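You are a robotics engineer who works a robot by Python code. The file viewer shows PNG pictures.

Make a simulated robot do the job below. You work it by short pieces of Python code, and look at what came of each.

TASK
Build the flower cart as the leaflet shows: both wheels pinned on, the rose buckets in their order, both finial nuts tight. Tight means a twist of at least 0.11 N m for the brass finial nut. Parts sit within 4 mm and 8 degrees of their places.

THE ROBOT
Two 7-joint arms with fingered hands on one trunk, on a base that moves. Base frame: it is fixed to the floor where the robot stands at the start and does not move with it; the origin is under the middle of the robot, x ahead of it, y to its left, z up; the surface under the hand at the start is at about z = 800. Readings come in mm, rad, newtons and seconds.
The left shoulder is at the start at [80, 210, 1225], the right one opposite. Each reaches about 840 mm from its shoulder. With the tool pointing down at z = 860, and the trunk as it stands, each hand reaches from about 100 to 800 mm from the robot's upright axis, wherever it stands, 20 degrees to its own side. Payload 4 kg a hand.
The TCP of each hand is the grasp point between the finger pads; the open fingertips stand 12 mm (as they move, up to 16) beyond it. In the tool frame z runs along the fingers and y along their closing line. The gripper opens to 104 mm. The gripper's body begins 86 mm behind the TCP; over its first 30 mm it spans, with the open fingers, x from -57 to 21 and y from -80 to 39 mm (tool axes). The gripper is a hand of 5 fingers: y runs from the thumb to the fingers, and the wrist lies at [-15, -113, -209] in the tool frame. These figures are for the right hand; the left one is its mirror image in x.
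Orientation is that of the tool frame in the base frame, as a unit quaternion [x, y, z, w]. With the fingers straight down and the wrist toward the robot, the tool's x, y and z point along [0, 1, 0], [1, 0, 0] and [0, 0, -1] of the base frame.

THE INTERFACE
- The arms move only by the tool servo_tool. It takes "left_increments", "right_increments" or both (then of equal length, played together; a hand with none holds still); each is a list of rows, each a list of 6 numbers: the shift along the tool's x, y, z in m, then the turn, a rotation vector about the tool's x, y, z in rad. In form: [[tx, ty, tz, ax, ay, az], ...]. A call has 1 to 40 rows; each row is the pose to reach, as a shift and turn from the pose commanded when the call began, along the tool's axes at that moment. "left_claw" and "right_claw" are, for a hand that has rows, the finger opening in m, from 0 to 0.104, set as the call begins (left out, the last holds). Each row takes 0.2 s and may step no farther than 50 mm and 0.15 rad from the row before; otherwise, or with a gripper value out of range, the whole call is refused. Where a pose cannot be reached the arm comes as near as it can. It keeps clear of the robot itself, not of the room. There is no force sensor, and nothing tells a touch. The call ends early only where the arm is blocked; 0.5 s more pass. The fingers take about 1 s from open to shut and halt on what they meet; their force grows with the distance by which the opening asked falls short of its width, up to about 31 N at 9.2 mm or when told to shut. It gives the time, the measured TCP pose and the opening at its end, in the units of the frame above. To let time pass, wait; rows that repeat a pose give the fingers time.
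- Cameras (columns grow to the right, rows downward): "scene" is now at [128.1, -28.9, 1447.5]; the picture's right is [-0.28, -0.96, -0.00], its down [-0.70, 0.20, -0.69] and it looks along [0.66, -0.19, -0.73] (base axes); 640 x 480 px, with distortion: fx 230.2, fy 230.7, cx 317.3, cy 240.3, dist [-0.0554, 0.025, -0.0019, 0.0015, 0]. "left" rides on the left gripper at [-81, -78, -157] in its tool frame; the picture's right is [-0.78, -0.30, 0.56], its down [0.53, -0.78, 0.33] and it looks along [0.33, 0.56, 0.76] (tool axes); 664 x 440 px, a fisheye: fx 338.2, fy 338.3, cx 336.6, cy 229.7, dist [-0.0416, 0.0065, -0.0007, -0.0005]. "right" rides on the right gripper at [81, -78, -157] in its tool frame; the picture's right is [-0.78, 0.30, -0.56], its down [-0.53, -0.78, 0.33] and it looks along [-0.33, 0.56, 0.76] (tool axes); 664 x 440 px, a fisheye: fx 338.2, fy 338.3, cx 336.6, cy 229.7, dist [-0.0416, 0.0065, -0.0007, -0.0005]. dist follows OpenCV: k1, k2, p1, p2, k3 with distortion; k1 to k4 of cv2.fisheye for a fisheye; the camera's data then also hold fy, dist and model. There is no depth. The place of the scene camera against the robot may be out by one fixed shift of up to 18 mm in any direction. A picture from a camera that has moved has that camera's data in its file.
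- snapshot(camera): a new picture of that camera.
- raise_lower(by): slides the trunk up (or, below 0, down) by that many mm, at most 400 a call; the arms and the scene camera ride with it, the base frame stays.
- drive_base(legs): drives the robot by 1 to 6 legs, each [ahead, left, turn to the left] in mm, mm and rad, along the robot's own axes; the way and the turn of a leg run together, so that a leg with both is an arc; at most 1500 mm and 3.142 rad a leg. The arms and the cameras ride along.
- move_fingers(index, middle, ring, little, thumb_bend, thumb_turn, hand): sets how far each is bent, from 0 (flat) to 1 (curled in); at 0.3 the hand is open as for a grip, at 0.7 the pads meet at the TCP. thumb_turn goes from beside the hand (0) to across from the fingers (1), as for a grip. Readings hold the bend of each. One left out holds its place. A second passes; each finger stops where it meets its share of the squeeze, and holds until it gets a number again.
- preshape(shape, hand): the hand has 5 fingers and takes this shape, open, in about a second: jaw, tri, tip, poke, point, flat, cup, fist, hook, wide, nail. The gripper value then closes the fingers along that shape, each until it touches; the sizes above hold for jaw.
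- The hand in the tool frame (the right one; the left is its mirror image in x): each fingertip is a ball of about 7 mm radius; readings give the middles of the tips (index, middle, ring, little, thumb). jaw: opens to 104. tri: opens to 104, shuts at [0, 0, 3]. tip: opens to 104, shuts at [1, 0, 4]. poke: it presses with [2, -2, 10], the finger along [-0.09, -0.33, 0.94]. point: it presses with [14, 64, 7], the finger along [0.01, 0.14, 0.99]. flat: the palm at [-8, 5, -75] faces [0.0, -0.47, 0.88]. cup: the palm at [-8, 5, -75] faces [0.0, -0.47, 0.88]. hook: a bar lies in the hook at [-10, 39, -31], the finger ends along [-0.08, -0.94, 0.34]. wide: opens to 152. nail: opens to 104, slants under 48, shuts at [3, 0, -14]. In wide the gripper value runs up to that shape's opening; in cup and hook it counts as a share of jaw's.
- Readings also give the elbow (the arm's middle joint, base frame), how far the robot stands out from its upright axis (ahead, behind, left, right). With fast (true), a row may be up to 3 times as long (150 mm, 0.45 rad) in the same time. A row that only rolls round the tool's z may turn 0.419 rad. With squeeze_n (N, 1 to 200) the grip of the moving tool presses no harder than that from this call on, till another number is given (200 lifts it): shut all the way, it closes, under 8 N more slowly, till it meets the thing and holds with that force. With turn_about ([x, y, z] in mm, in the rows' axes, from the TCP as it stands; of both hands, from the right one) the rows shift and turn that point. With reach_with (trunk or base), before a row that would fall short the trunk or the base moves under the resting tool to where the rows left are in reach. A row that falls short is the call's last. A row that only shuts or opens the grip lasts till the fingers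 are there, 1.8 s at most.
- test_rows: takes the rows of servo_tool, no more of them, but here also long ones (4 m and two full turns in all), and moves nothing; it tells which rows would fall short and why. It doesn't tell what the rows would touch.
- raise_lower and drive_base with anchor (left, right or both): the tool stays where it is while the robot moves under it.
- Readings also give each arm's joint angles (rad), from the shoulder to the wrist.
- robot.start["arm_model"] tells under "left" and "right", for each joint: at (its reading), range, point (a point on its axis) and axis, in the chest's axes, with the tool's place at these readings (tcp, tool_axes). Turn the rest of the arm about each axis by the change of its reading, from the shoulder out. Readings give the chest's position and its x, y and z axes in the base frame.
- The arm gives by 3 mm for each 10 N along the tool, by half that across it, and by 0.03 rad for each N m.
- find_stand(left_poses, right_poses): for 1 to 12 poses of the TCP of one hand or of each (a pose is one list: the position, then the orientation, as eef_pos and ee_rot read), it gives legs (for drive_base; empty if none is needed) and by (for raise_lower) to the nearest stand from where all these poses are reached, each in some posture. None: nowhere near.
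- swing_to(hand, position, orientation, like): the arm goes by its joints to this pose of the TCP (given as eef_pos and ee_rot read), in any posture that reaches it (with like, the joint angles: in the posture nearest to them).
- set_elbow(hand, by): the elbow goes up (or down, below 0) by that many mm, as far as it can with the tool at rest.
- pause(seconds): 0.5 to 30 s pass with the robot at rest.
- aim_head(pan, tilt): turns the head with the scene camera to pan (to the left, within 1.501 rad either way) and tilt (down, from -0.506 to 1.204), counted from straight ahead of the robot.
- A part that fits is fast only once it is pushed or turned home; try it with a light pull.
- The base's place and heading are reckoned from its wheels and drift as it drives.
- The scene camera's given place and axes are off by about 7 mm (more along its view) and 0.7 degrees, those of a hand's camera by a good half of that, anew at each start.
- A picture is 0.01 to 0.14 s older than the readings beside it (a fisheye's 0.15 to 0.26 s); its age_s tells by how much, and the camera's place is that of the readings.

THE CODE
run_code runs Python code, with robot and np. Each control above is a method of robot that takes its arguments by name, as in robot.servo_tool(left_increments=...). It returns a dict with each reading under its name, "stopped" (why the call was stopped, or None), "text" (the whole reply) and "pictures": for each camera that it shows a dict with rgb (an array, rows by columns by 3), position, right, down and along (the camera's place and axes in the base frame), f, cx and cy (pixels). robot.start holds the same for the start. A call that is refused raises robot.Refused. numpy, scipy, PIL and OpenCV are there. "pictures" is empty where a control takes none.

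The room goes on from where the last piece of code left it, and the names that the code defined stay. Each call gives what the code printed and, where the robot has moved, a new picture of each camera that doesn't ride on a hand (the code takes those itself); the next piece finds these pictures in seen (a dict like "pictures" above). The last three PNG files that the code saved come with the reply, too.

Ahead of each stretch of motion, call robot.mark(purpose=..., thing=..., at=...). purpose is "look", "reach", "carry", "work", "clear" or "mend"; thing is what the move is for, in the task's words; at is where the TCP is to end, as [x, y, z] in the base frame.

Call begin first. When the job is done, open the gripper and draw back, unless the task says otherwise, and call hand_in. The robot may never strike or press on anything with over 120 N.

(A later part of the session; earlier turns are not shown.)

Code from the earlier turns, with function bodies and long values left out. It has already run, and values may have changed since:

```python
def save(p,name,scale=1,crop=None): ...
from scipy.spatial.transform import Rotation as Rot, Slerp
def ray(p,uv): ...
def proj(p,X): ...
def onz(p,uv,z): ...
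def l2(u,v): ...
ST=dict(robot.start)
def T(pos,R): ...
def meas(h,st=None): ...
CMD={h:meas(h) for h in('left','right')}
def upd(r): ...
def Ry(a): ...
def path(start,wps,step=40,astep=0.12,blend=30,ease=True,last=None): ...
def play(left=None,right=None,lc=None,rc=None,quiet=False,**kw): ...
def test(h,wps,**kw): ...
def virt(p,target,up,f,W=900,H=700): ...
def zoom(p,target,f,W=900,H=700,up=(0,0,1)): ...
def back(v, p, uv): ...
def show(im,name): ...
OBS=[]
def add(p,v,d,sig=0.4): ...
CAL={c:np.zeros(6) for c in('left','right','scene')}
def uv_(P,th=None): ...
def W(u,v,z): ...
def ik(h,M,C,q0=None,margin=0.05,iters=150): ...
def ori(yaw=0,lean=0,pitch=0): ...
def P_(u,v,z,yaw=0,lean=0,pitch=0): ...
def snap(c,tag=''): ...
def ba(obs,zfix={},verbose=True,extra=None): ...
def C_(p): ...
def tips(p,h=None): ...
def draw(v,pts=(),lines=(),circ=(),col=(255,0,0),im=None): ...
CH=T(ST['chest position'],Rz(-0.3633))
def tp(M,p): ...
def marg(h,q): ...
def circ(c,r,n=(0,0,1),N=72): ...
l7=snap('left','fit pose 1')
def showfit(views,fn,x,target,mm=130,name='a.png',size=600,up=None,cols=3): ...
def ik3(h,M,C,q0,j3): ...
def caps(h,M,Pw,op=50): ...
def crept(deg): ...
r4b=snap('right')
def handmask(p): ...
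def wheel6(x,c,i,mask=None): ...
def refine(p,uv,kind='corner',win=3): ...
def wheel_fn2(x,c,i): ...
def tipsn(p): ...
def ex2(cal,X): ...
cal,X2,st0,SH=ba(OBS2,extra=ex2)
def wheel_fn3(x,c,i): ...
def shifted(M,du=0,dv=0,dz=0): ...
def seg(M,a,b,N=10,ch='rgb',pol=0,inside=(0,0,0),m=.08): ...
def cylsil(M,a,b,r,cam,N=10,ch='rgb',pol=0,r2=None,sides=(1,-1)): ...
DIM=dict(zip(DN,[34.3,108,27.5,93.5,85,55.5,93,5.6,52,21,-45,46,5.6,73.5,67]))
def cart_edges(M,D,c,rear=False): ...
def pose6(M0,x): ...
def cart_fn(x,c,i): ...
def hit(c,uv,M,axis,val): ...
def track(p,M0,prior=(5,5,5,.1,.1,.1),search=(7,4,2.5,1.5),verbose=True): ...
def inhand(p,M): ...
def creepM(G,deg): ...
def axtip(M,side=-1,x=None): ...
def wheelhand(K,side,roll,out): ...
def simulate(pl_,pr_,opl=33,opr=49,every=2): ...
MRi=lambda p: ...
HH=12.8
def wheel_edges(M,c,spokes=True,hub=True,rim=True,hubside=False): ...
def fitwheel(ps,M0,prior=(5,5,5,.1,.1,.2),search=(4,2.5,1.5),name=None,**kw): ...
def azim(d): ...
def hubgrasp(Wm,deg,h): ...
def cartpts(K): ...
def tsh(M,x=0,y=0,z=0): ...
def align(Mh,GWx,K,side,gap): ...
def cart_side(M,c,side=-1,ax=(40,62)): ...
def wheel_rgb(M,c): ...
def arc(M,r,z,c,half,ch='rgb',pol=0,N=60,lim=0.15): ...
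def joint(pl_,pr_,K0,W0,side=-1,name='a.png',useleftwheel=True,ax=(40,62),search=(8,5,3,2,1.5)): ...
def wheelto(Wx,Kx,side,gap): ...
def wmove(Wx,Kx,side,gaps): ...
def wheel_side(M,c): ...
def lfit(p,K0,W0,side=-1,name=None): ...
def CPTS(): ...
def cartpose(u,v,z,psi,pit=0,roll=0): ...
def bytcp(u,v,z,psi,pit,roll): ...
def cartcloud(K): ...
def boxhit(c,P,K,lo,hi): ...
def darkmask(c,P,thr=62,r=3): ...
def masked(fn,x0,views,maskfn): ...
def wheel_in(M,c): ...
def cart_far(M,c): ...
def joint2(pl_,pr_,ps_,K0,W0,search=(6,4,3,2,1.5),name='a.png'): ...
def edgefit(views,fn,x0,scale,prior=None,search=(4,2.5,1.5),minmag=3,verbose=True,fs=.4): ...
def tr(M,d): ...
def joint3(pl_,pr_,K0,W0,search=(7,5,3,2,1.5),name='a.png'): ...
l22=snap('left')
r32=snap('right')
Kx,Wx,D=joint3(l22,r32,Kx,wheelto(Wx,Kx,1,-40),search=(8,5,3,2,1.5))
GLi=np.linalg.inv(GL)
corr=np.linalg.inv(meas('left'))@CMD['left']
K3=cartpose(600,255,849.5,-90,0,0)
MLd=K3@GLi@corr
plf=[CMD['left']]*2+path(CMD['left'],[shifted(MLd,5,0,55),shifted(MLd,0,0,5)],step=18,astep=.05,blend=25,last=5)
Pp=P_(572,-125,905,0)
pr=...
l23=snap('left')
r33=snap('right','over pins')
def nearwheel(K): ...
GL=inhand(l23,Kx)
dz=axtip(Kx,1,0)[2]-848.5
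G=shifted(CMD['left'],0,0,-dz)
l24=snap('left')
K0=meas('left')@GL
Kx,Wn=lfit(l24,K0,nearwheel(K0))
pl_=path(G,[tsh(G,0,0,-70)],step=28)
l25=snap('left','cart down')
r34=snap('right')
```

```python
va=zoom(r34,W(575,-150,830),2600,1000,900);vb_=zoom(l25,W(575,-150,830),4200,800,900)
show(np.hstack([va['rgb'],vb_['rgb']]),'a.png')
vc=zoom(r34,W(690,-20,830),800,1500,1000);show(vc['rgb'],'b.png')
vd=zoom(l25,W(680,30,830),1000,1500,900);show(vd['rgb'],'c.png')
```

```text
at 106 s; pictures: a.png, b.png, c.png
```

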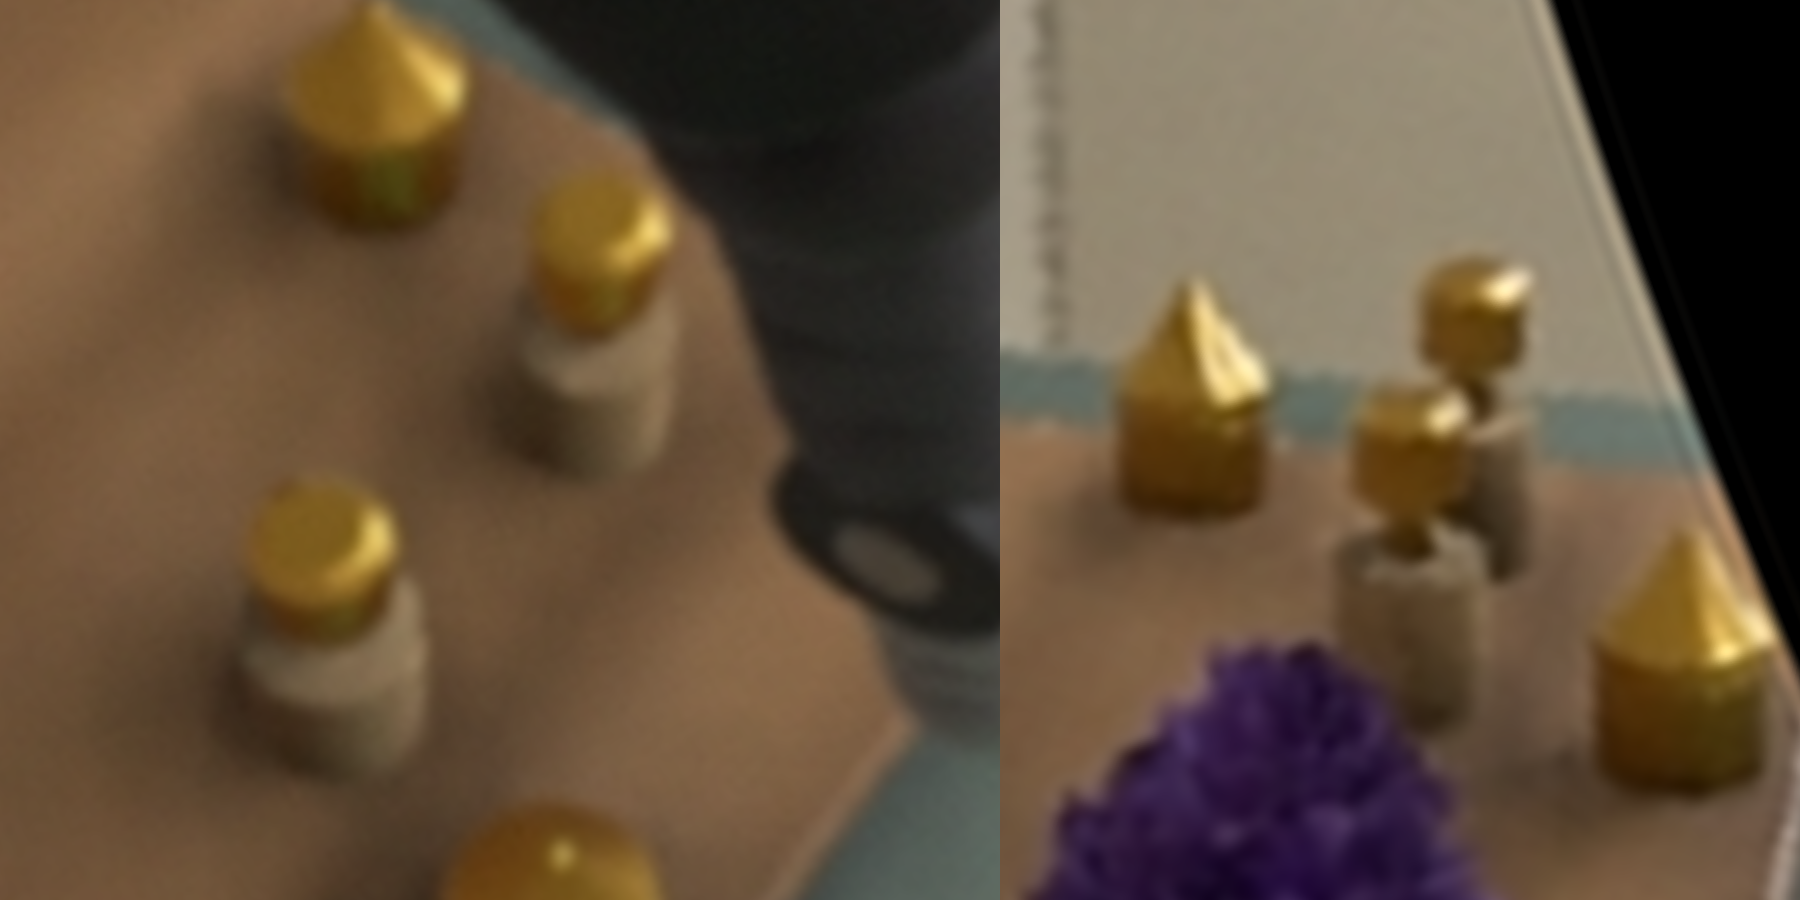

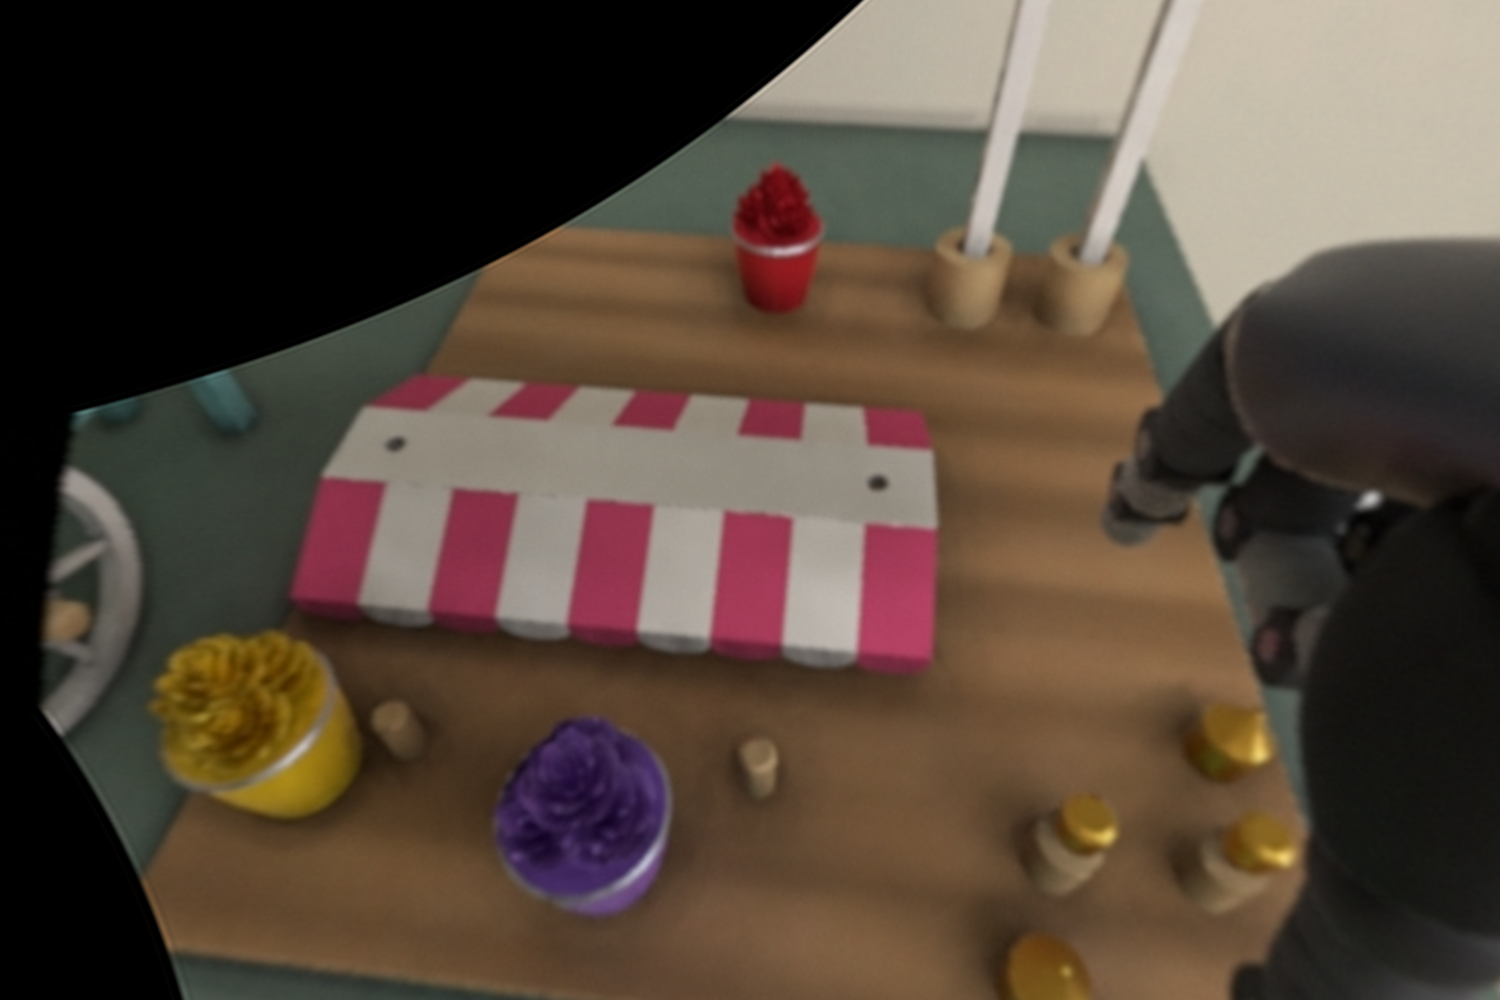

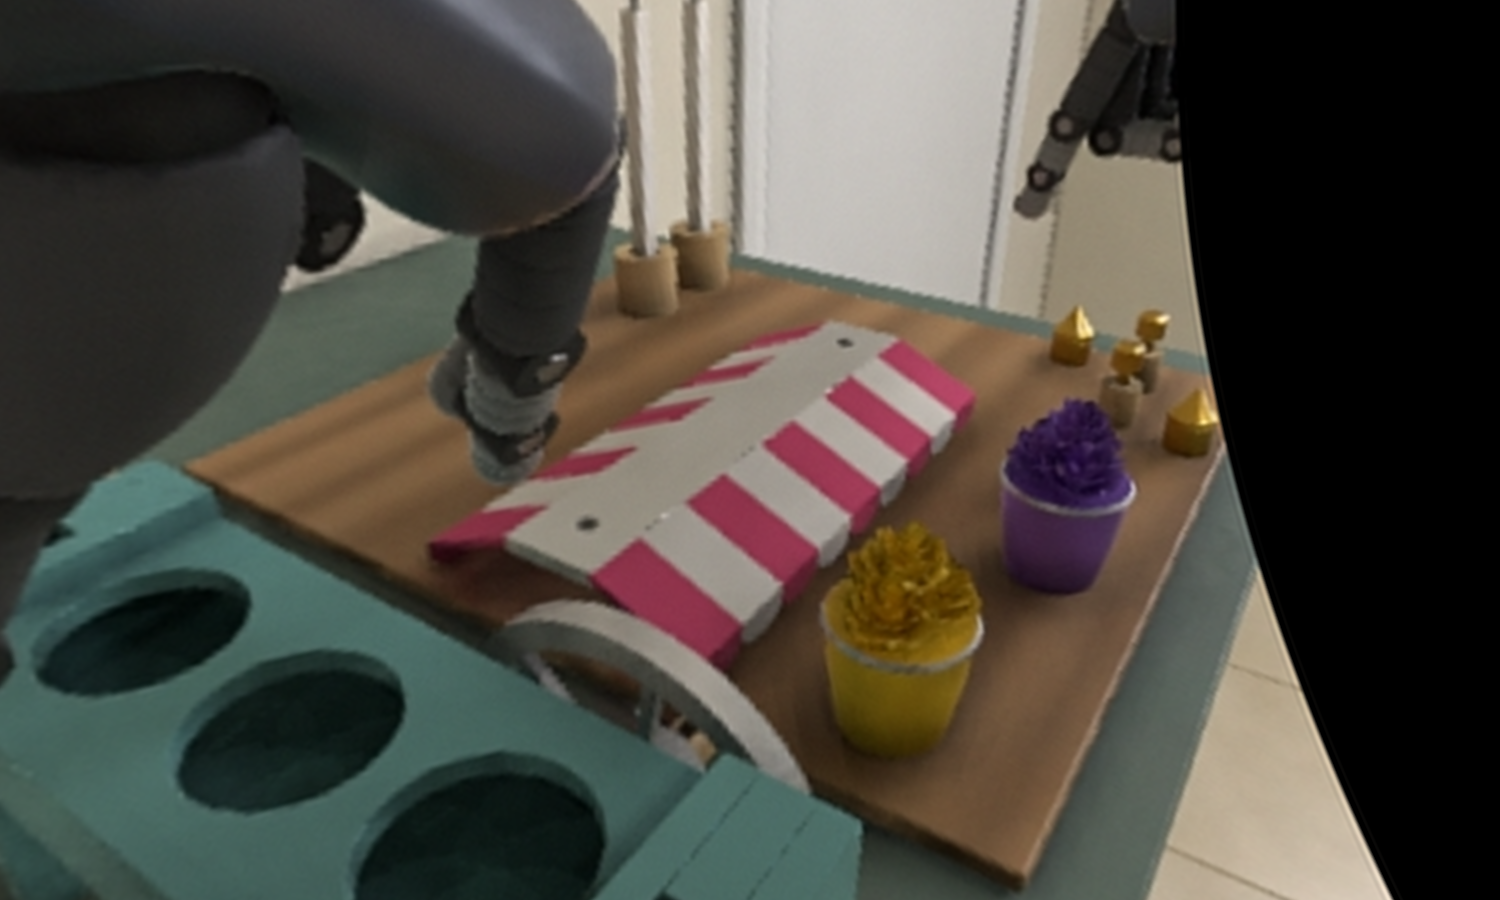

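```python
nr=dict(h1=(395,443),h2=(878,483),N0=(321,477),N1=(386,482),N2=(452,489),N3=(518,494),N4=(587,500),N5=(655,506),N6=(723,512),N7=(794,517),N8=(865,523),N9=(938,528),F0=(364,406),F9=(933,450),E0=(292,598),E9=(934,657),G0=(415,376),peg2=(758,752),tabBR=(1137,137),hold1=(977,243),hold2=(1094,250))
nl=dict(h1=(587,524),h2=(845,342),N0=(593,573),N1=(641,540),N2=(688,501),N3=(724,474),N4=(764,444),N5=(795,421),N6=(825,396),N7=(852,378),N8=(877,357),N9=(899,341),F0=(503,536),G0=(428,543),E9=(974,396),tFL=(1024,873),tBL=(180,466),hold1=(646,250),hold2=(701,228))
for p,v,d in((r34,vc,nr),(l25,vd,nl)):
    print({k:(proj(C_(p),X2[k])-back(v,p,uv)).round(1).tolist() for k,uv in d.items()})
add(r34,vc,nr,.5);add(l25,vd,nl,.5)
add(r34,None,dict(post1=l2(901,37),post2=l2(971,109),tFR=l2(663,791),tabFR=l2(711,868)),.6)
add(l25,None,dict(post1=l2(388,316),post2=l2(388,278)),.6)
add(r34,va,dict(ntip1=(375,2),ntip2=(562,853),ptop1=(318,533),ptop2=(600,215)),.5)
add(l25,vb_,dict(ntip1=(193,275),ntip2=(690,527),ptop1=(410,398),ptop2=(478,270)),.5)
OBS2=[o if o[0] not in(l7['id'],r4b['id']) else (o[0],o[1],o[2],1.2) for o in OBS]
cal,X3,st0,SH=ba(OBS2,extra=ex2);CALold=dict(CAL);CAL.update(cal)
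print({k:uv_(v).round(1).tolist() for k,v in X3.items() if k in('h1','h2','tBL','tFR','tFL','post1','post2','ptop1','ptop2','ntip1','ntip2','E0','E9','G0','G9','hold1','hold2')})
```

```text
{'h1': [0.4, 1.3], 'h2': [0.7, 1.9], 'N0': [0.1, 1.9], 'N1': [-0.1, 2.2], 'N2': [0.4, 1.8], 'N3': [0.6, 1.9], 'N4': [0.4, 1.9], 'N5': [0.4, 1.6], 'N6': [1.1, 2.0], 'N7': [0.4, 2.3], 'N8': [0.5, 2.8], 'N9': [-0.2, 2.7], 'F0': [0.5, 0.7], 'F9': [0.5, 1.7], 'E0': [1.1, 0.2], 'E9': [-0.0, 2.6], 'G0': [1.6, 1.5], 'peg2': [1.2, 4.0], 'tabBR': [-0.4, 0.1], 'hold1': [-1.1, 2.3], 'hold2': [-1.0, 1.4]}
{'h1': [2.1, -0.2], 'h2': [1.3, 0.0], 'N0': [3.6, 0.2], 'N1': [2.3, 0.0], 'N2': [3.3, 1.2], 'N3': [1.8, -0.4], 'N4': [2.2, 0.9], 'N5': [1.2, 0.0], 'N6': [1.7, 0.1], 'N7': [0.7, -0.2], 'N8': [1.4, -0.0], 'N9': [0.7, -0.4], 'F0': [1.4, -0.5], 'G0': [2.4, 1.4], 'E9': [0.5, -1.0], 'tFL': [3.8, -0.4], 'tBL': [0.6, 0.1], 'hold1': [0.2, 0.0], 'hold2': [-0.9, -0.0]}
cost 194.41553309169305 336
{'left': [-3.4115, -0.0486, 8.9317, 0.0025, 0.0039, -0.0119], 'right': [0.5862, 1.3944, -0.2899, 0.0019, -0.0058, -0.0011], 'scene': [0.8604, -1.2967, 9.1219, 0.0107, 0.0059, -0.0082]} [ 1.51  -1.017  0.005] [ 3.166  1.38  -7.579]
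[(1, 'cFnb', array([ 1.6, -0. ])), (2, 'lfBR', array([-1.7,  1.4])), (15, 'hub1', array([1.3, 0.9])), (15, 'tBL', array([0.3, 1.3])), (15, 'G0', array([0.7, 1.3])), (19, 'N6', array([-1.6,  0.4])), (76, 'hold1', array([-1.3,  0.5])), (76, 'post1', array([ 1.6, -0.5])), (76, 'post2', array([ 1.8, -0.6]))]
{'E0': [630.3, 137.9, 821.9], 'E9': [631.8, -89.4, 823.1], 'G0': [750.3, 139.3, 822.8], 'G9': [752.7, -88.2, 823.1], 'h1': [690.3, 117.8, 842.2], 'h2': [691.7, -67.8, 842.4], 'hold1': [845.6, -110.5, 847.4], 'hold2': [846.1, -165.1, 847.9], 'ntip1': [613.6, -180.7, 843.2], 'ntip2': [539.4, -115.9, 841.6], 'post1': [848.4, -111.3, 988.6], 'post2': [848.8, -165.8, 988.7], 'ptop1': [573.8, -124.0, 851.4], 'ptop2': [574.1, -168.0, 851.9], 'tBL': [898.8, 148.0, 810.3], 'tFL': [522.2, 142.0, 810.1], 'tFR': [527.0, -205.0, 810.1]}
at 106 s; pictures: none, as the robot has not moved
```

```python
def fitcart(ps,K0,prior=(4,4,4,.03,.03,.05),search=(6,4,2.5,1.5),edges=None,name=None,mm=260):
    vs=[C_(p) for p in ps];Kp=K0@T([0,0,70],np.eye(3));Pi=T([0,0,-70],np.eye(3))
    edges=edges or (lambda K,c,i:cart_edges(K,DIM,c,rear=True)[:-2]+cylsil(K,[-64,DIM['ay'],DIM['az']],[-73,DIM['ay'],DIM['az']],DIM['ar'],c,8))
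    fn=lambda x,c,i:edges(pose6(Kp,x)@Pi,c,i)
    x,_=edgefit(vs,fn,np.zeros(6),[1,1,1,.01,.01,.01],prior=prior,search=search);K=pose6(Kp,x)@Pi
    print('cart axle',uv_(axtip(K,1,0)).round(1),'x',uv_(K[:3,0]),'y',uv_(K[:3,1]))
    if name: showfit(vs,fn,x,tp(K,[0,-10,60]),mm=mm,size=900,name=name)
    return K
KC=fitcart([l25],Kx,name='a.png',search=(8,6,4,2.5,1.5))
def hole(K,s): return tp(K,[s*DIM['ah'],DIM['ay'],DIM['az']+5.6])
print(uv_(hole(KC,1)),uv_(hole(KC,-1)))
def camat(h,M):
    p=C_(l25 if h=='left' else r34);Dm=M@np.linalg.inv(meas(h,p['st']));q=dict(p);q['position']=tp(Dm,p['position'])
    for k in('right','down','along'):q[k]=Dm[:3,:3]@p[k]
    return q
tg=[hole(KC,1),hole(KC,-1),tp(KC,[0,-93,93]),tp(KC,[0,93,93]),tp(KC,[0,-93,250]),tp(KC,[0,93,250])]
for a in[(600,530,1000,-15,-25,0),(590,520,1000,-30,-25,0),(580,520,1010,-45,-20,0),(580,510,1010,-40,-35,10),(560,500,1020,-50,-25,10)]:
    M=P_(*a);c=camat('left',M);q,e,Pw=ik('left',M,CH,ST['left_joint angles'],iters=60)
    print(a,uv_(c['position']).round(0),proj(c,tg).round(0).tolist(),round(e[0]),q.round(1),uv_(Pw[3]).round(0))
```

```text
n 215 med 0.17 in 0.93
cart axle [598.4 254.5 850.5] x [-0.002 -1.     0.003] y [ 1.    -0.003 -0.005]
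[598.304 187.564 856.358] [598.638 321.563 855.925]
(600, 530, 1000, -15, -25, 0) [ 531.  544. 1170.] [[575.0, 181.0], [519.0, 234.0], [592.0, 211.0], [478.0, 117.0], [653.0, 99.0], [488.0, 4.0]] 0 [ 1.5  0.8 -0.8  1.6  1.4 -1.8 -0.3] [ 291.  563. 1009.]
(590, 520, 1000, -30, -25, 0) [ 527.  551. 1170.] [[515.0, 145.0], [472.0, 207.0], [538.0, 169.0], [408.0, 106.0], [575.0, 49.0], [400.0, -5.0]] 0 [ 1.6  1.  -1.   1.5  1.6 -1.7 -0.5] [ 281.  599. 1050.]
(580, 520, 1010, -45, -20, 0) [ 516.  556. 1179.] [[460.0, 115.0], [433.0, 185.0], [486.0, 131.0], [349.0, 106.0], [490.0, 11.0], [316.0, 4.0]] 0 [ 1.6  1.2 -1.2  1.5  1.8 -1.7 -0.7] [ 281.  625. 1095.]
(580, 510, 1010, -40, -35, 10) [ 520.  592. 1163.] [[453.0, 191.0], [418.0, 250.0], [477.0, 207.0], [351.0, 162.0], [504.0, 89.0], [346.0, 56.0]] 0 [ 1.5  1.  -1.1  1.3  1.9 -1.8 -0.7] [ 286.  608. 1063.]
(560, 500, 1020, -50, -25, 10) [ 493.  573. 1175.] [[426.0, 169.0], [400.0, 236.0], [449.0, 181.0], [319.0, 165.0], [444.0, 61.0], [287.0, 65.0]] 0 [ 1.6  1.1 -1.2  1.5  2.  -1.8 -0.8] [ 269.  617. 1079.]
at 106 s; pictures: a.png
```

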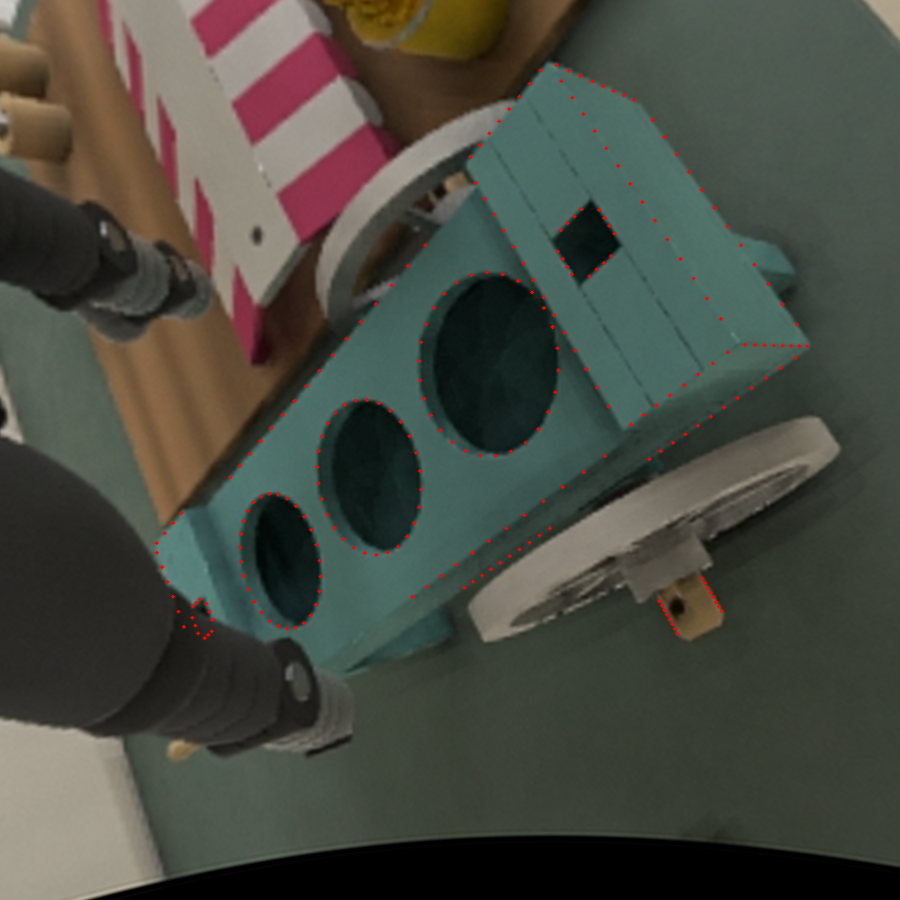

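```python
LP=P_(580,505,1000,-35,-30,10)
sl=Slerp([0,1],Rot.from_matrix([CMD['left'][:3,:3],LP[:3,:3]]))
plf=path(CMD['left'],[T(W(610,330,1000),sl(.3).as_matrix()),LP],step=35,astep=.13,blend=50)
def pinch_at(P,R,tipz=3.5,tipx=0.6): return T(np.array(P)-R@np.array([tipx,0,tipz]),R)
Rp=ori(10,20)
PG=pinch_at(X3['ptop2']-[0,0,6.5],Rp)
pre=shifted(PG,0,0,22)
pr=path(CMD['right'],[pre],step=14,astep=.06,last=5)
simulate(plf,pr,opl=45,opr=15,every=4);print(test('left',plf))
robot.mark(purpose='reach',thing='pin',at=list(PG[:3,3].round()))
play(left=plf+[plf[-1]],right=pr,rc=28)
l26=snap('left','parked');r35=snap('right','over pin2');print(ST['right_fingertips'],uv_(ST['left_elbow']))
save(l26,'l.png',2)
v=virt(C_(r35),PG[:3,3],[0,0,1],2200,1000,900);show(draw(v,pts=[X3['ptop2']],lines=[circ(X3['ptop2']-[0,0,1.5],7.2)],circ=[(t,7) for t in tips(r35)[[0,4]]]),'a.png')
```

```text
0 e 0 0 clr 253 ('up', 'up') Lq [-0.6  0.3  0.9  2.1  0.5 -1.9 -1.6] Rq [ 0.8 -0.  -0.4  2.2  0.3 -1.6 -0.4] Rwr [ 460. -153. 1111.] Rcam [ 493.  -55. 1062.]
4 e 0 0 clr 320 ('up', 'up') Lq [ 0.8  0.5 -0.3  2.   1.2 -2.  -0.9] Rq [ 0.9  0.1 -0.3  2.   0.6 -1.7 -0.5] Rwr [ 470. -235. 1081.] Rcam [ 492. -125. 1053.]
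8 e 0 0 clr 320 ('up', 'up') Lq [ 1.2  0.6 -0.5  1.7  1.4 -2.  -0.7] Rq [ 1.   0.2 -0.2  1.8  0.8 -1.7 -0.6] Rwr [ 478. -274. 1062.] Rcam [ 494. -161. 1046.]
11 e 0 0 clr 320 ('up', 'up') Lq [ 1.3  0.7 -0.6  1.5  1.5 -2.  -0.6] Rq [ 1.   0.2 -0.2  1.8  0.8 -1.7 -0.6] Rwr [ 478. -274. 1062.] Rcam [ 494. -161. 1046.]
every row is in reach
left fingertips at the last pose, as now bent (base frame): [[733.0, 251.0, 1006.0], [748.0, 257.0, 1000.0], [744.0, 337.0, 1032.0], [754.0, 346.0, 1031.0], [680.0, 338.0, 986.0]]
left pos [712.5 297.2 998. ] err [ 2.2  2.4 -2. ] rot err [ 0.003 -0.001 -0.003] grip 95.6 q [1.379, 0.738, -0.618, 1.475, 1.527, -1.981, -0.595]
right pos [ 490.3 -341.2  871.8] err [-0.5  2.1  1.4] rot err [-0.001 -0.     0.003] grip 27.7 q [0.967, 0.155, -0.239, 1.827, 0.757, -1.737, -0.602]
[[0.2, 20.6, 3.7], [-9.1, -3.0, -46.9], [-25.7, -6.5, -54.9], [-35.9, -8.3, -62.2], [-0.1, -21.8, 3.2]] [318.775 543.172 990.2  ]
at 112 s; pictures: scene, l.png, a.png
```

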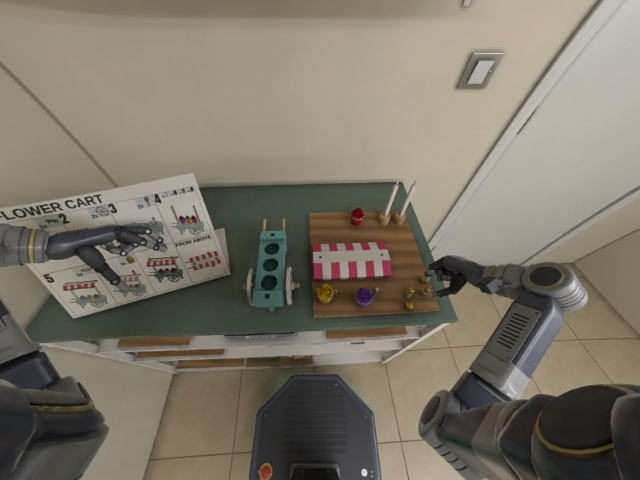

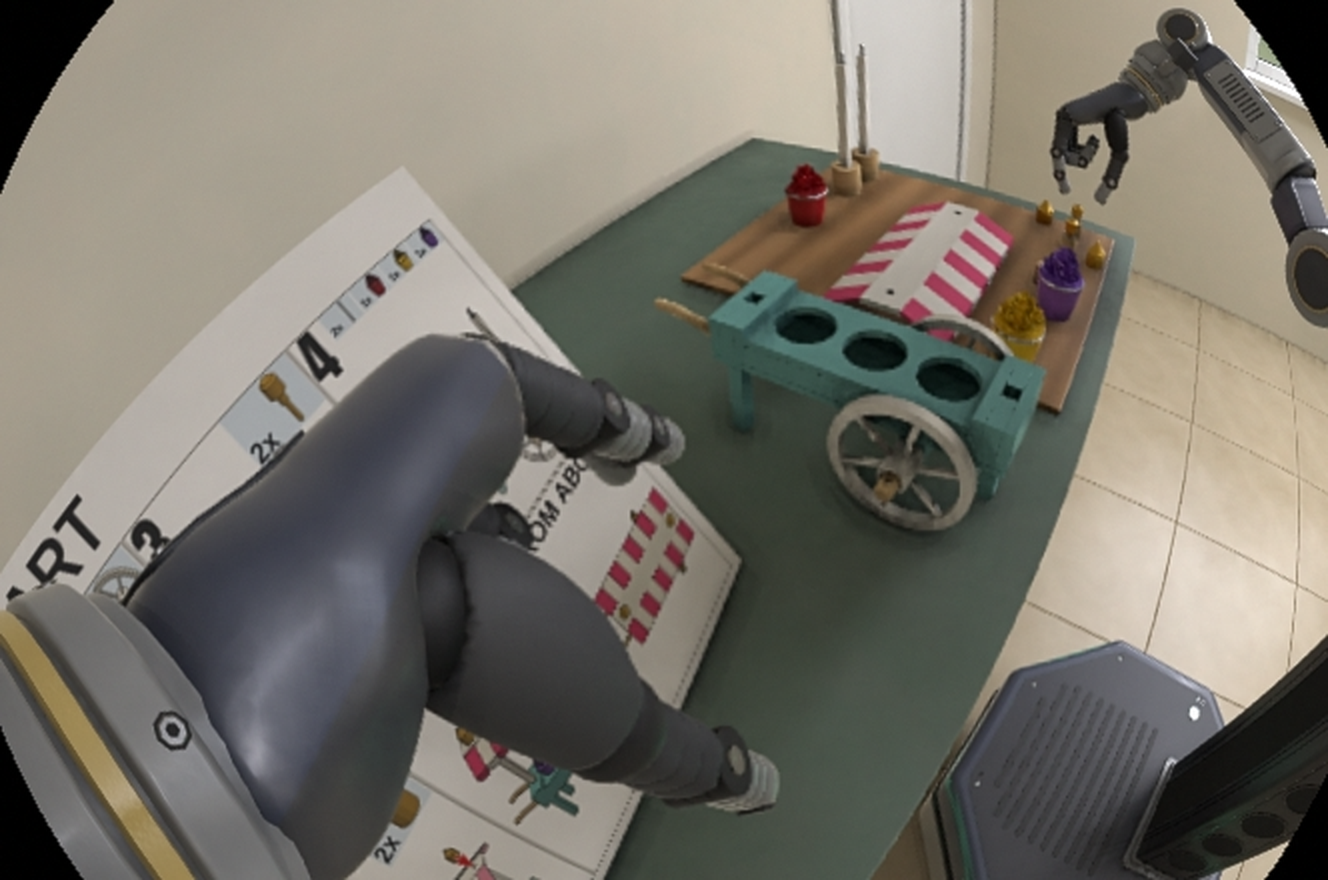

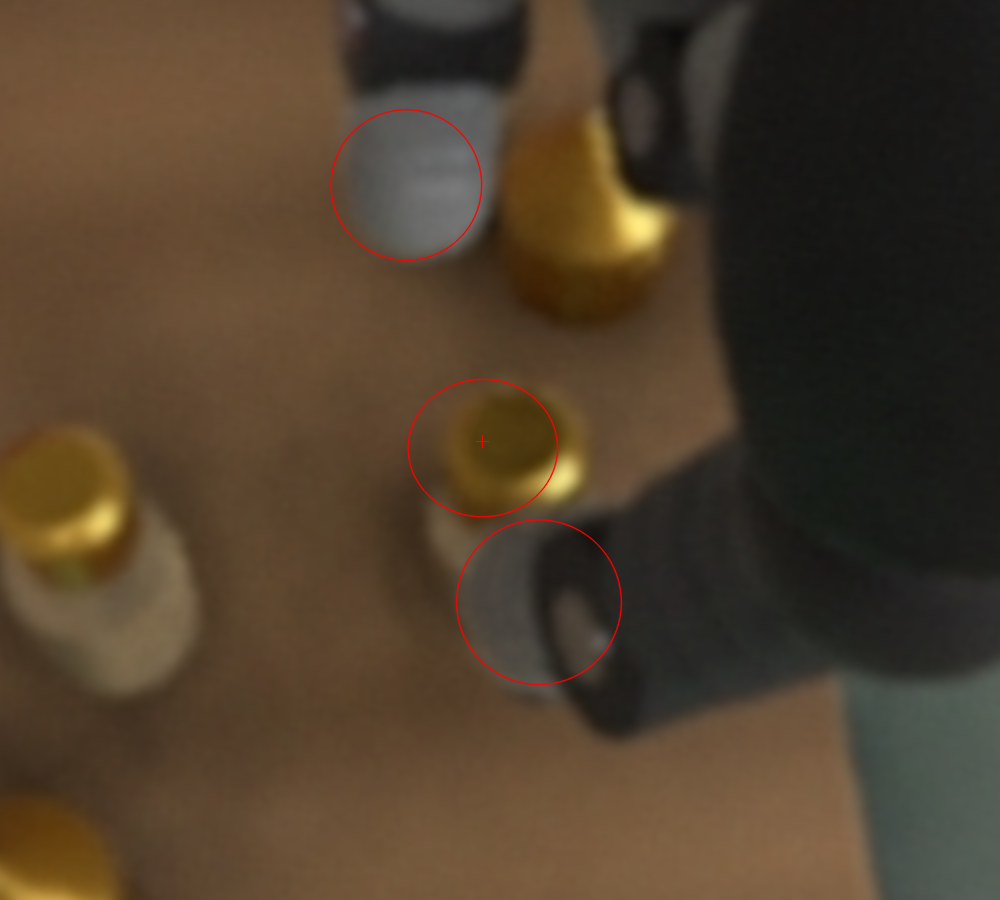

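```python
Pt=onz(C_(r35),back(v,C_(r35),(516,445)),851.5);print(uv_(Pt))
def toward(h,target): return target@np.linalg.inv(meas(h))@CMD[h]
G=toward('right',pinch_at(Pt-[0,0,6.5],Rp,3.5,-0.5))
play(right=path(CMD['right'],[shifted(G,0,0,12),G],step=7,blend=4,ease=False)+[G])
r36=snap('right');l27=snap('left')
v=virt(C_(r36),meas('right')[:3,3],[0,0,1],2200,800,800);v2=virt(C_(l27),meas('right')[:3,3],[0,0,1],7000,800,800)
show(np.hstack([draw(v,pts=[Pt],circ=[(t,7) for t in tips(r36)[[0,4]]]),v2['rgb']]),'a.png')
```

```text
[ 573.503 -171.187  851.5  ]
right pos [ 489.4 -345.4  847.9] err [-0.5  1.8  0.8] rot err [-0.003 -0.     0.006] grip 27.7 q [0.97, 0.131, -0.232, 1.765, 0.745, -1.682, -0.667]
at 113 s; pictures: scene, a.png
```

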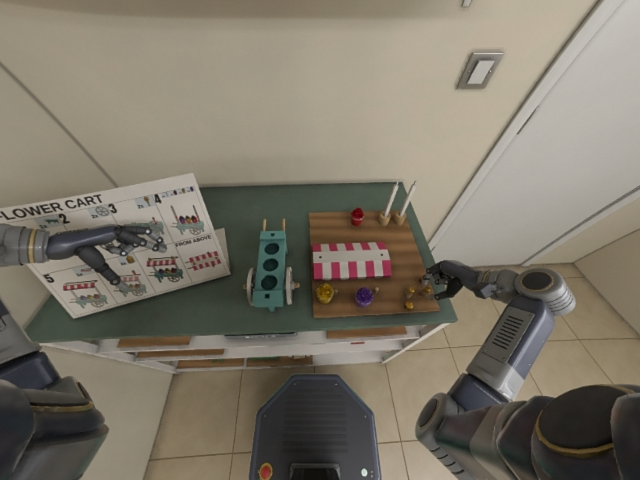

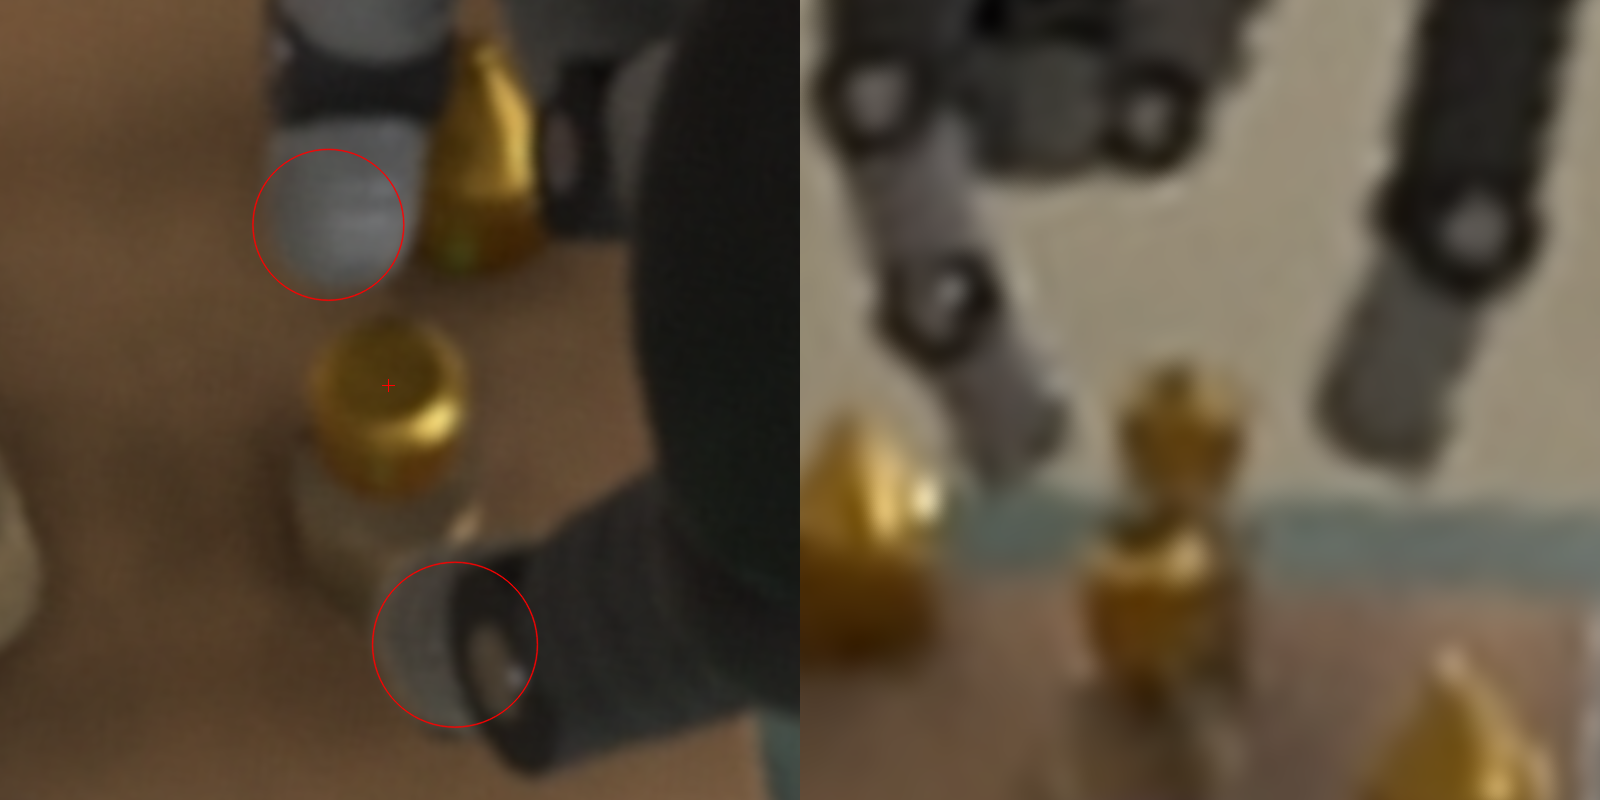

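```python
G=tr(CMD['right'],W(0,0.6,0))
play(right=[G]*3,rc=9.5,quiet=True);print(ST['right_fingertips'],ST['right_grip_width'])
robot.mark(purpose='carry',thing='pin',at=list(shifted(G,0,0,45)[:3,3].round()))
play(right=[shifted(G,0,0,z) for z in(2,6,12,20,29,38,44,46,46)]);print(ST['right_fingertips'])
r37=snap('right');l28=snap('left')
v=virt(C_(r37),meas('right')[:3,3]-[0,0,10],[0,0,1],2200,800,800);v2=virt(C_(l28),meas('right')[:3,3]-[0,0,10],[0,0,1],7000,800,800)
show(np.hstack([draw(v,circ=[(t,7) for t in tips(r37)[[0,4]]]),v2['rgb']]),'a.png')
```

```text
[[1.0, 10.4, 3.9], [-9.4, -2.9, -56.3], [-24.7, -6.2, -63.1], [-36.4, -7.3, -68.7], [-0.7, -14.9, 2.8]] 11.1
right pos [ 490.1 -345.2  893. ] err [-0.   1.4 -0.1] rot err [-0.003 -0.     0.006] grip 10.3 q [0.955, 0.208, -0.223, 1.857, 0.778, -1.796, -0.545]
[[1.0, 10.4, 3.9], [-7.9, -3.4, -57.5], [-25.3, -4.5, -65.4], [-36.4, -5.9, -71.1], [-0.7, -14.9, 2.8]]
at 117 s; pictures: scene, a.png
```

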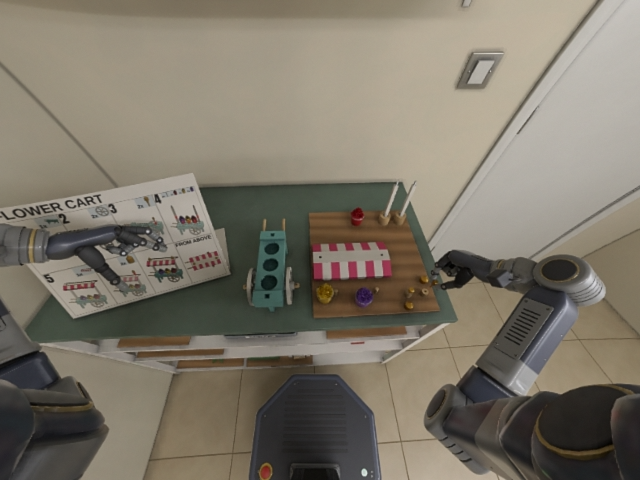

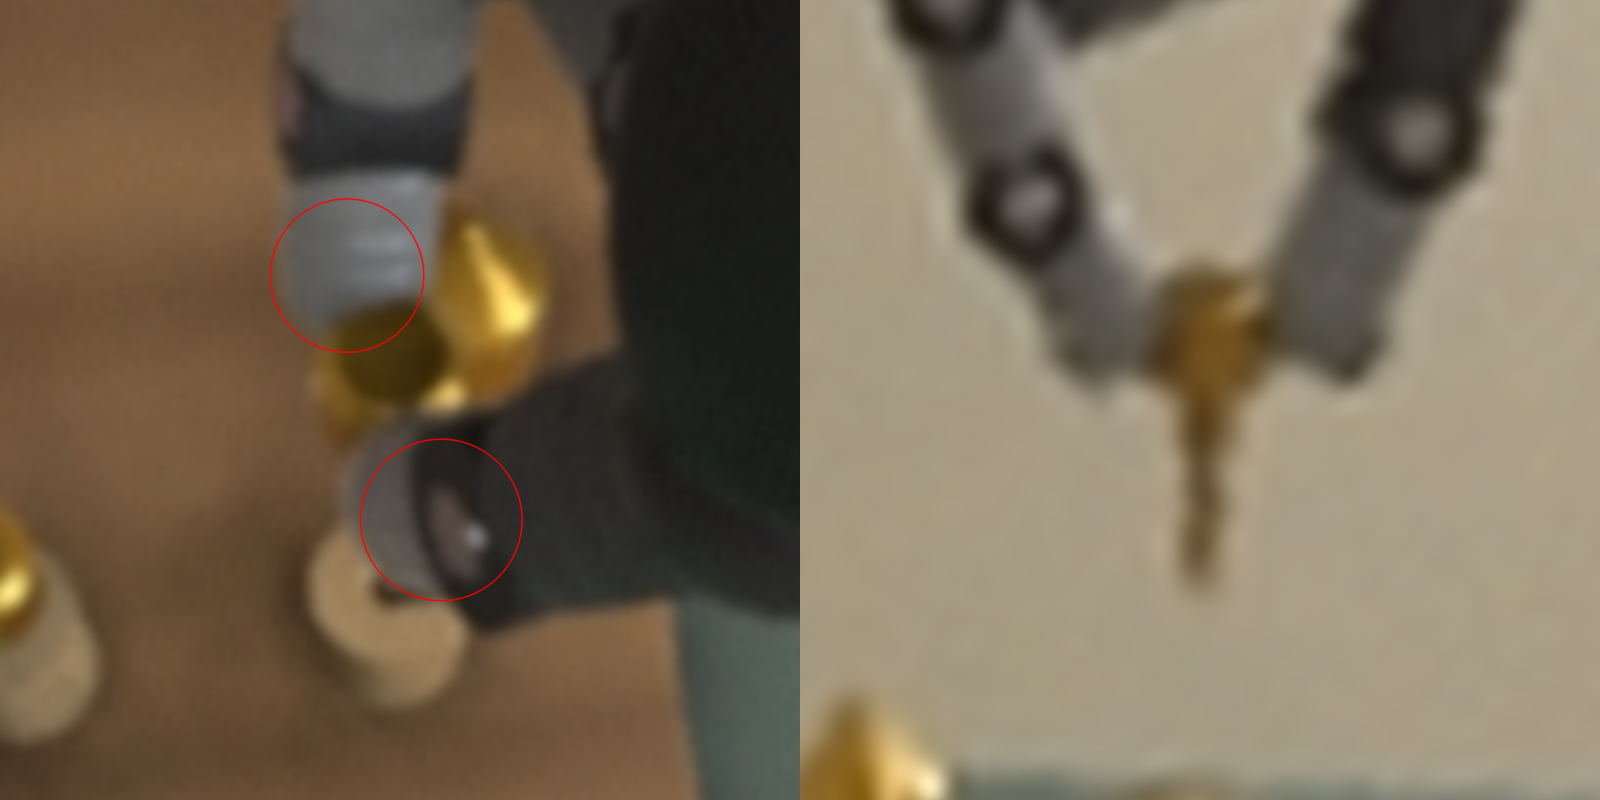

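```python
s14=snap('scene')
ctr=meas('right')[:3,3]-[0,0,15]
v3_=virt(C_(s14),ctr,[0,0,1],6000,800,800)
# leaflet drawing of the pin for its proportions
vv=virt(l26,l26['position']+ray(l26,l2(280,395))*100,W(0.3,0,1),3500,800,800)
show(np.hstack([v3_['rgb'],vv['rgb']]),'a.png');print(uv_(C_(s14)['position']),uv_(C_(l28)['position']))
```

```text
[ 327.045  144.147 1420.656] [ 505.208  572.141 1153.118]
at 117 s; pictures: a.png
```

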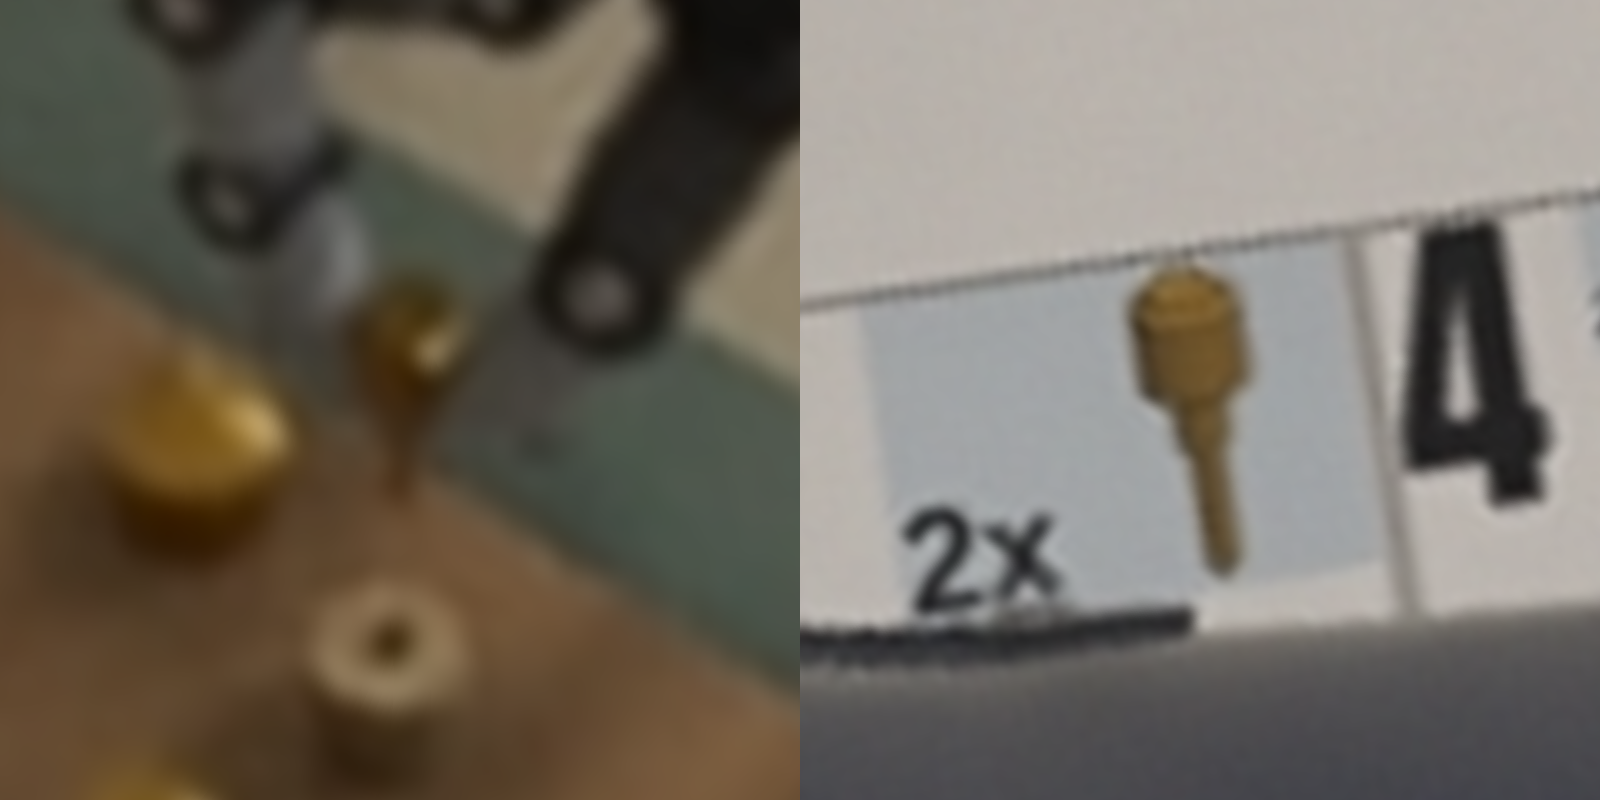

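```python
import inspect
print({k:v for k,v in ST.items() if k not in('text','pictures')})
print(CAL)
print(DIM)
save(r37,'a.png',2);save(l28,'b.png',2);save(s14,'c.png',2)
```

```text
{'stopped': None, 't': 117.4, 'left_eef_pos': [712.4, 297.1, 998.0], 'left_ee_rot': [0.922, 0.279, -0.218, 0.159], 'left_grip_width': 95.9, 'left_shape': 'tri', 'left_bend': [0.34, 0.35, 0.95, 0.96, 0.33, 0.98], 'left_fingertips': [[-8.3, 50.5, 4.8], [8.7, 52.7, 3.3], [24.2, -7.0, -56.1], [37.0, -8.5, -62.1], [0.3, -54.0, 2.9]], 'left_joint angles': [1.379, 0.738, -0.618, 1.475, 1.527, -1.981, -0.595], 'left_elbow': [474.7, 413.9, 990.2], 'right_eef_pos': [490.1, -345.2, 893.0], 'right_ee_rot': [0.745, 0.644, 0.131, -0.113], 'right_grip_width': 10.3, 'right_shape': 'tip', 'right_bend': [0.67, 1.0, 1.0, 1.0, 0.65, 1.0], 'right_fingertips': [[1.0, 10.4, 3.9], [-7.9, -3.4, -57.5], [-25.3, -4.5, -65.4], [-36.4, -5.9, -71.1], [-0.7, -14.9, 2.8]], 'right_joint angles': [0.955, 0.208, -0.223, 1.857, 0.778, -1.796, -0.545], 'right_elbow': [242.9, -188.2, 925.7], 'trunk travel left (down, up)': [-600.0, 240.0], 'robot x, y, heading': [233.7, 73.8, -0.366], 'stands out': [446.0, 270.0, 607.0, 472.0], 'chest position': [236.2, 78.6, 1225.7], 'chest axes': [[0.9347, -0.3555, -0.0016], [0.3555, 0.9347, -0.0005], [0.0017, -0.0001, 1.0]], 'head pan, tilt': [0.0, 0.948], 'arm_model': {'left': {'at': [-0.44366, 0.95365, 0.17401, 1.65876, -0.34261, -1.94308, 0.06144], 'range': [[-1.8675, 1.8675], [-1.15192, 2.16421], [-2.56563, 2.56563], [0.03491, 2.56563], [-2.86234, 2.86234], [-2.00713, 2.00713], [-3.00197, 3.00197]], 'point': [[76.4, 211.4, 70.1], [76.6, 211.3, 0.1], [143.1, 179.8, -51.8], [286.3, 107.9, -188.9], [320.5, 109.6, -97.0], [426.5, 98.1, 76.9], [468.9, 98.1, 21.2]], 'axis': [[-0.0027, 0.0011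, 1.0], [-0.4293, -0.9032, -0.0002], [-0.7382, 0.3507, 0.5763], [-0.3327, -0.9324, 0.1413], [-0.5198, 0.0563, -0.8524], [-0.049, -0.9981, -0.0361], [-0.6054, 0.0009, 0.7959]], 'slides': [False, False, False, False, False, False, False], 'tcp': [541.0, 82.9, -131.8], 'tool_axes': [[0.0001, 1.0, -0.0011], [1.0, 0.0, 0.0045], [0.0045, -0.0011, -1.0]]}, 'right': {'at': [0.81577, 0.95819, -0.43284, 1.83801, 0.67387, -1.97798, 0.07418], 'range': [[-1.8675, 1.8675], [-1.15192, 2.16421], [-2.56563, 2.56563], [0.03491, 2.56563], [-2.86234, 2.86234], [-2.00713, 2.00713], [-3.00197, 3.00197]], 'point': [[76.4, -208.6, 70.5], [76.6, -208.7, 0.5], [127.2, -262.3, -51.0], [232.1, -385.8, -186.2], [264.7, -367.2, -95.6], [364.6, -353.1, 81.7], [406.9, -353.1, 26.0]], 'axis': [[0.0027, -0.0011, -1.0], [-0.7283, -0.6853, -0.0013], [0.5623, -0.5965, -0.5728], [-0.4967, -0.7974, 0.3427], [0.4893, 0.0689, 0.8694], [0.0591, -0.9972, 0.0457], [0.6052, -0.0006, -0.7961]], 'slides': [False, False, False, False, False, False, False], 'tcp': [478.9, -338.3, -127.0], 'tool_axes': [[-0.0001, 1.0, -0.0008], [1.0, 0.0001, 0.0043], [0.0043, -0.0008, -1.0]]}}, "left joints allow a turn about the tool's z of": [1.396, -3.316], 'taken': '', "right joints allow a turn about the tool's z of": [1.396, -2.967]}
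{'left': array([-3.412, -0.049,  8.932,  0.003,  0.004, -0.012]), 'right': array([ 0.586,  1.394, -0.29 ,  0.002, -0.006, -0.001]), 'scene': array([ 0.86 , -1.297,  9.122,  0.011,  0.006, -0.008])}
{'hw': 34.69477569313545, 'hl': 106.62690945766741, 'bw': 27.444672111057265, 'zt': 93.5, 'zd': 85.34163465334039, 'zb': 57.52791481195816, 'ss': 93.08121485791355, 'sh': 5.888653665699526, 'hp': 52.206046766277645, 'hr': 21.294602359799935, 'ay': -44.37425361431456, 'az': 45.47088629706504, 'ar': 6.009350146793658, 'at': 75.5, 'ah': 67}
at 117 s; pictures: a.png, b.png, c.png
```

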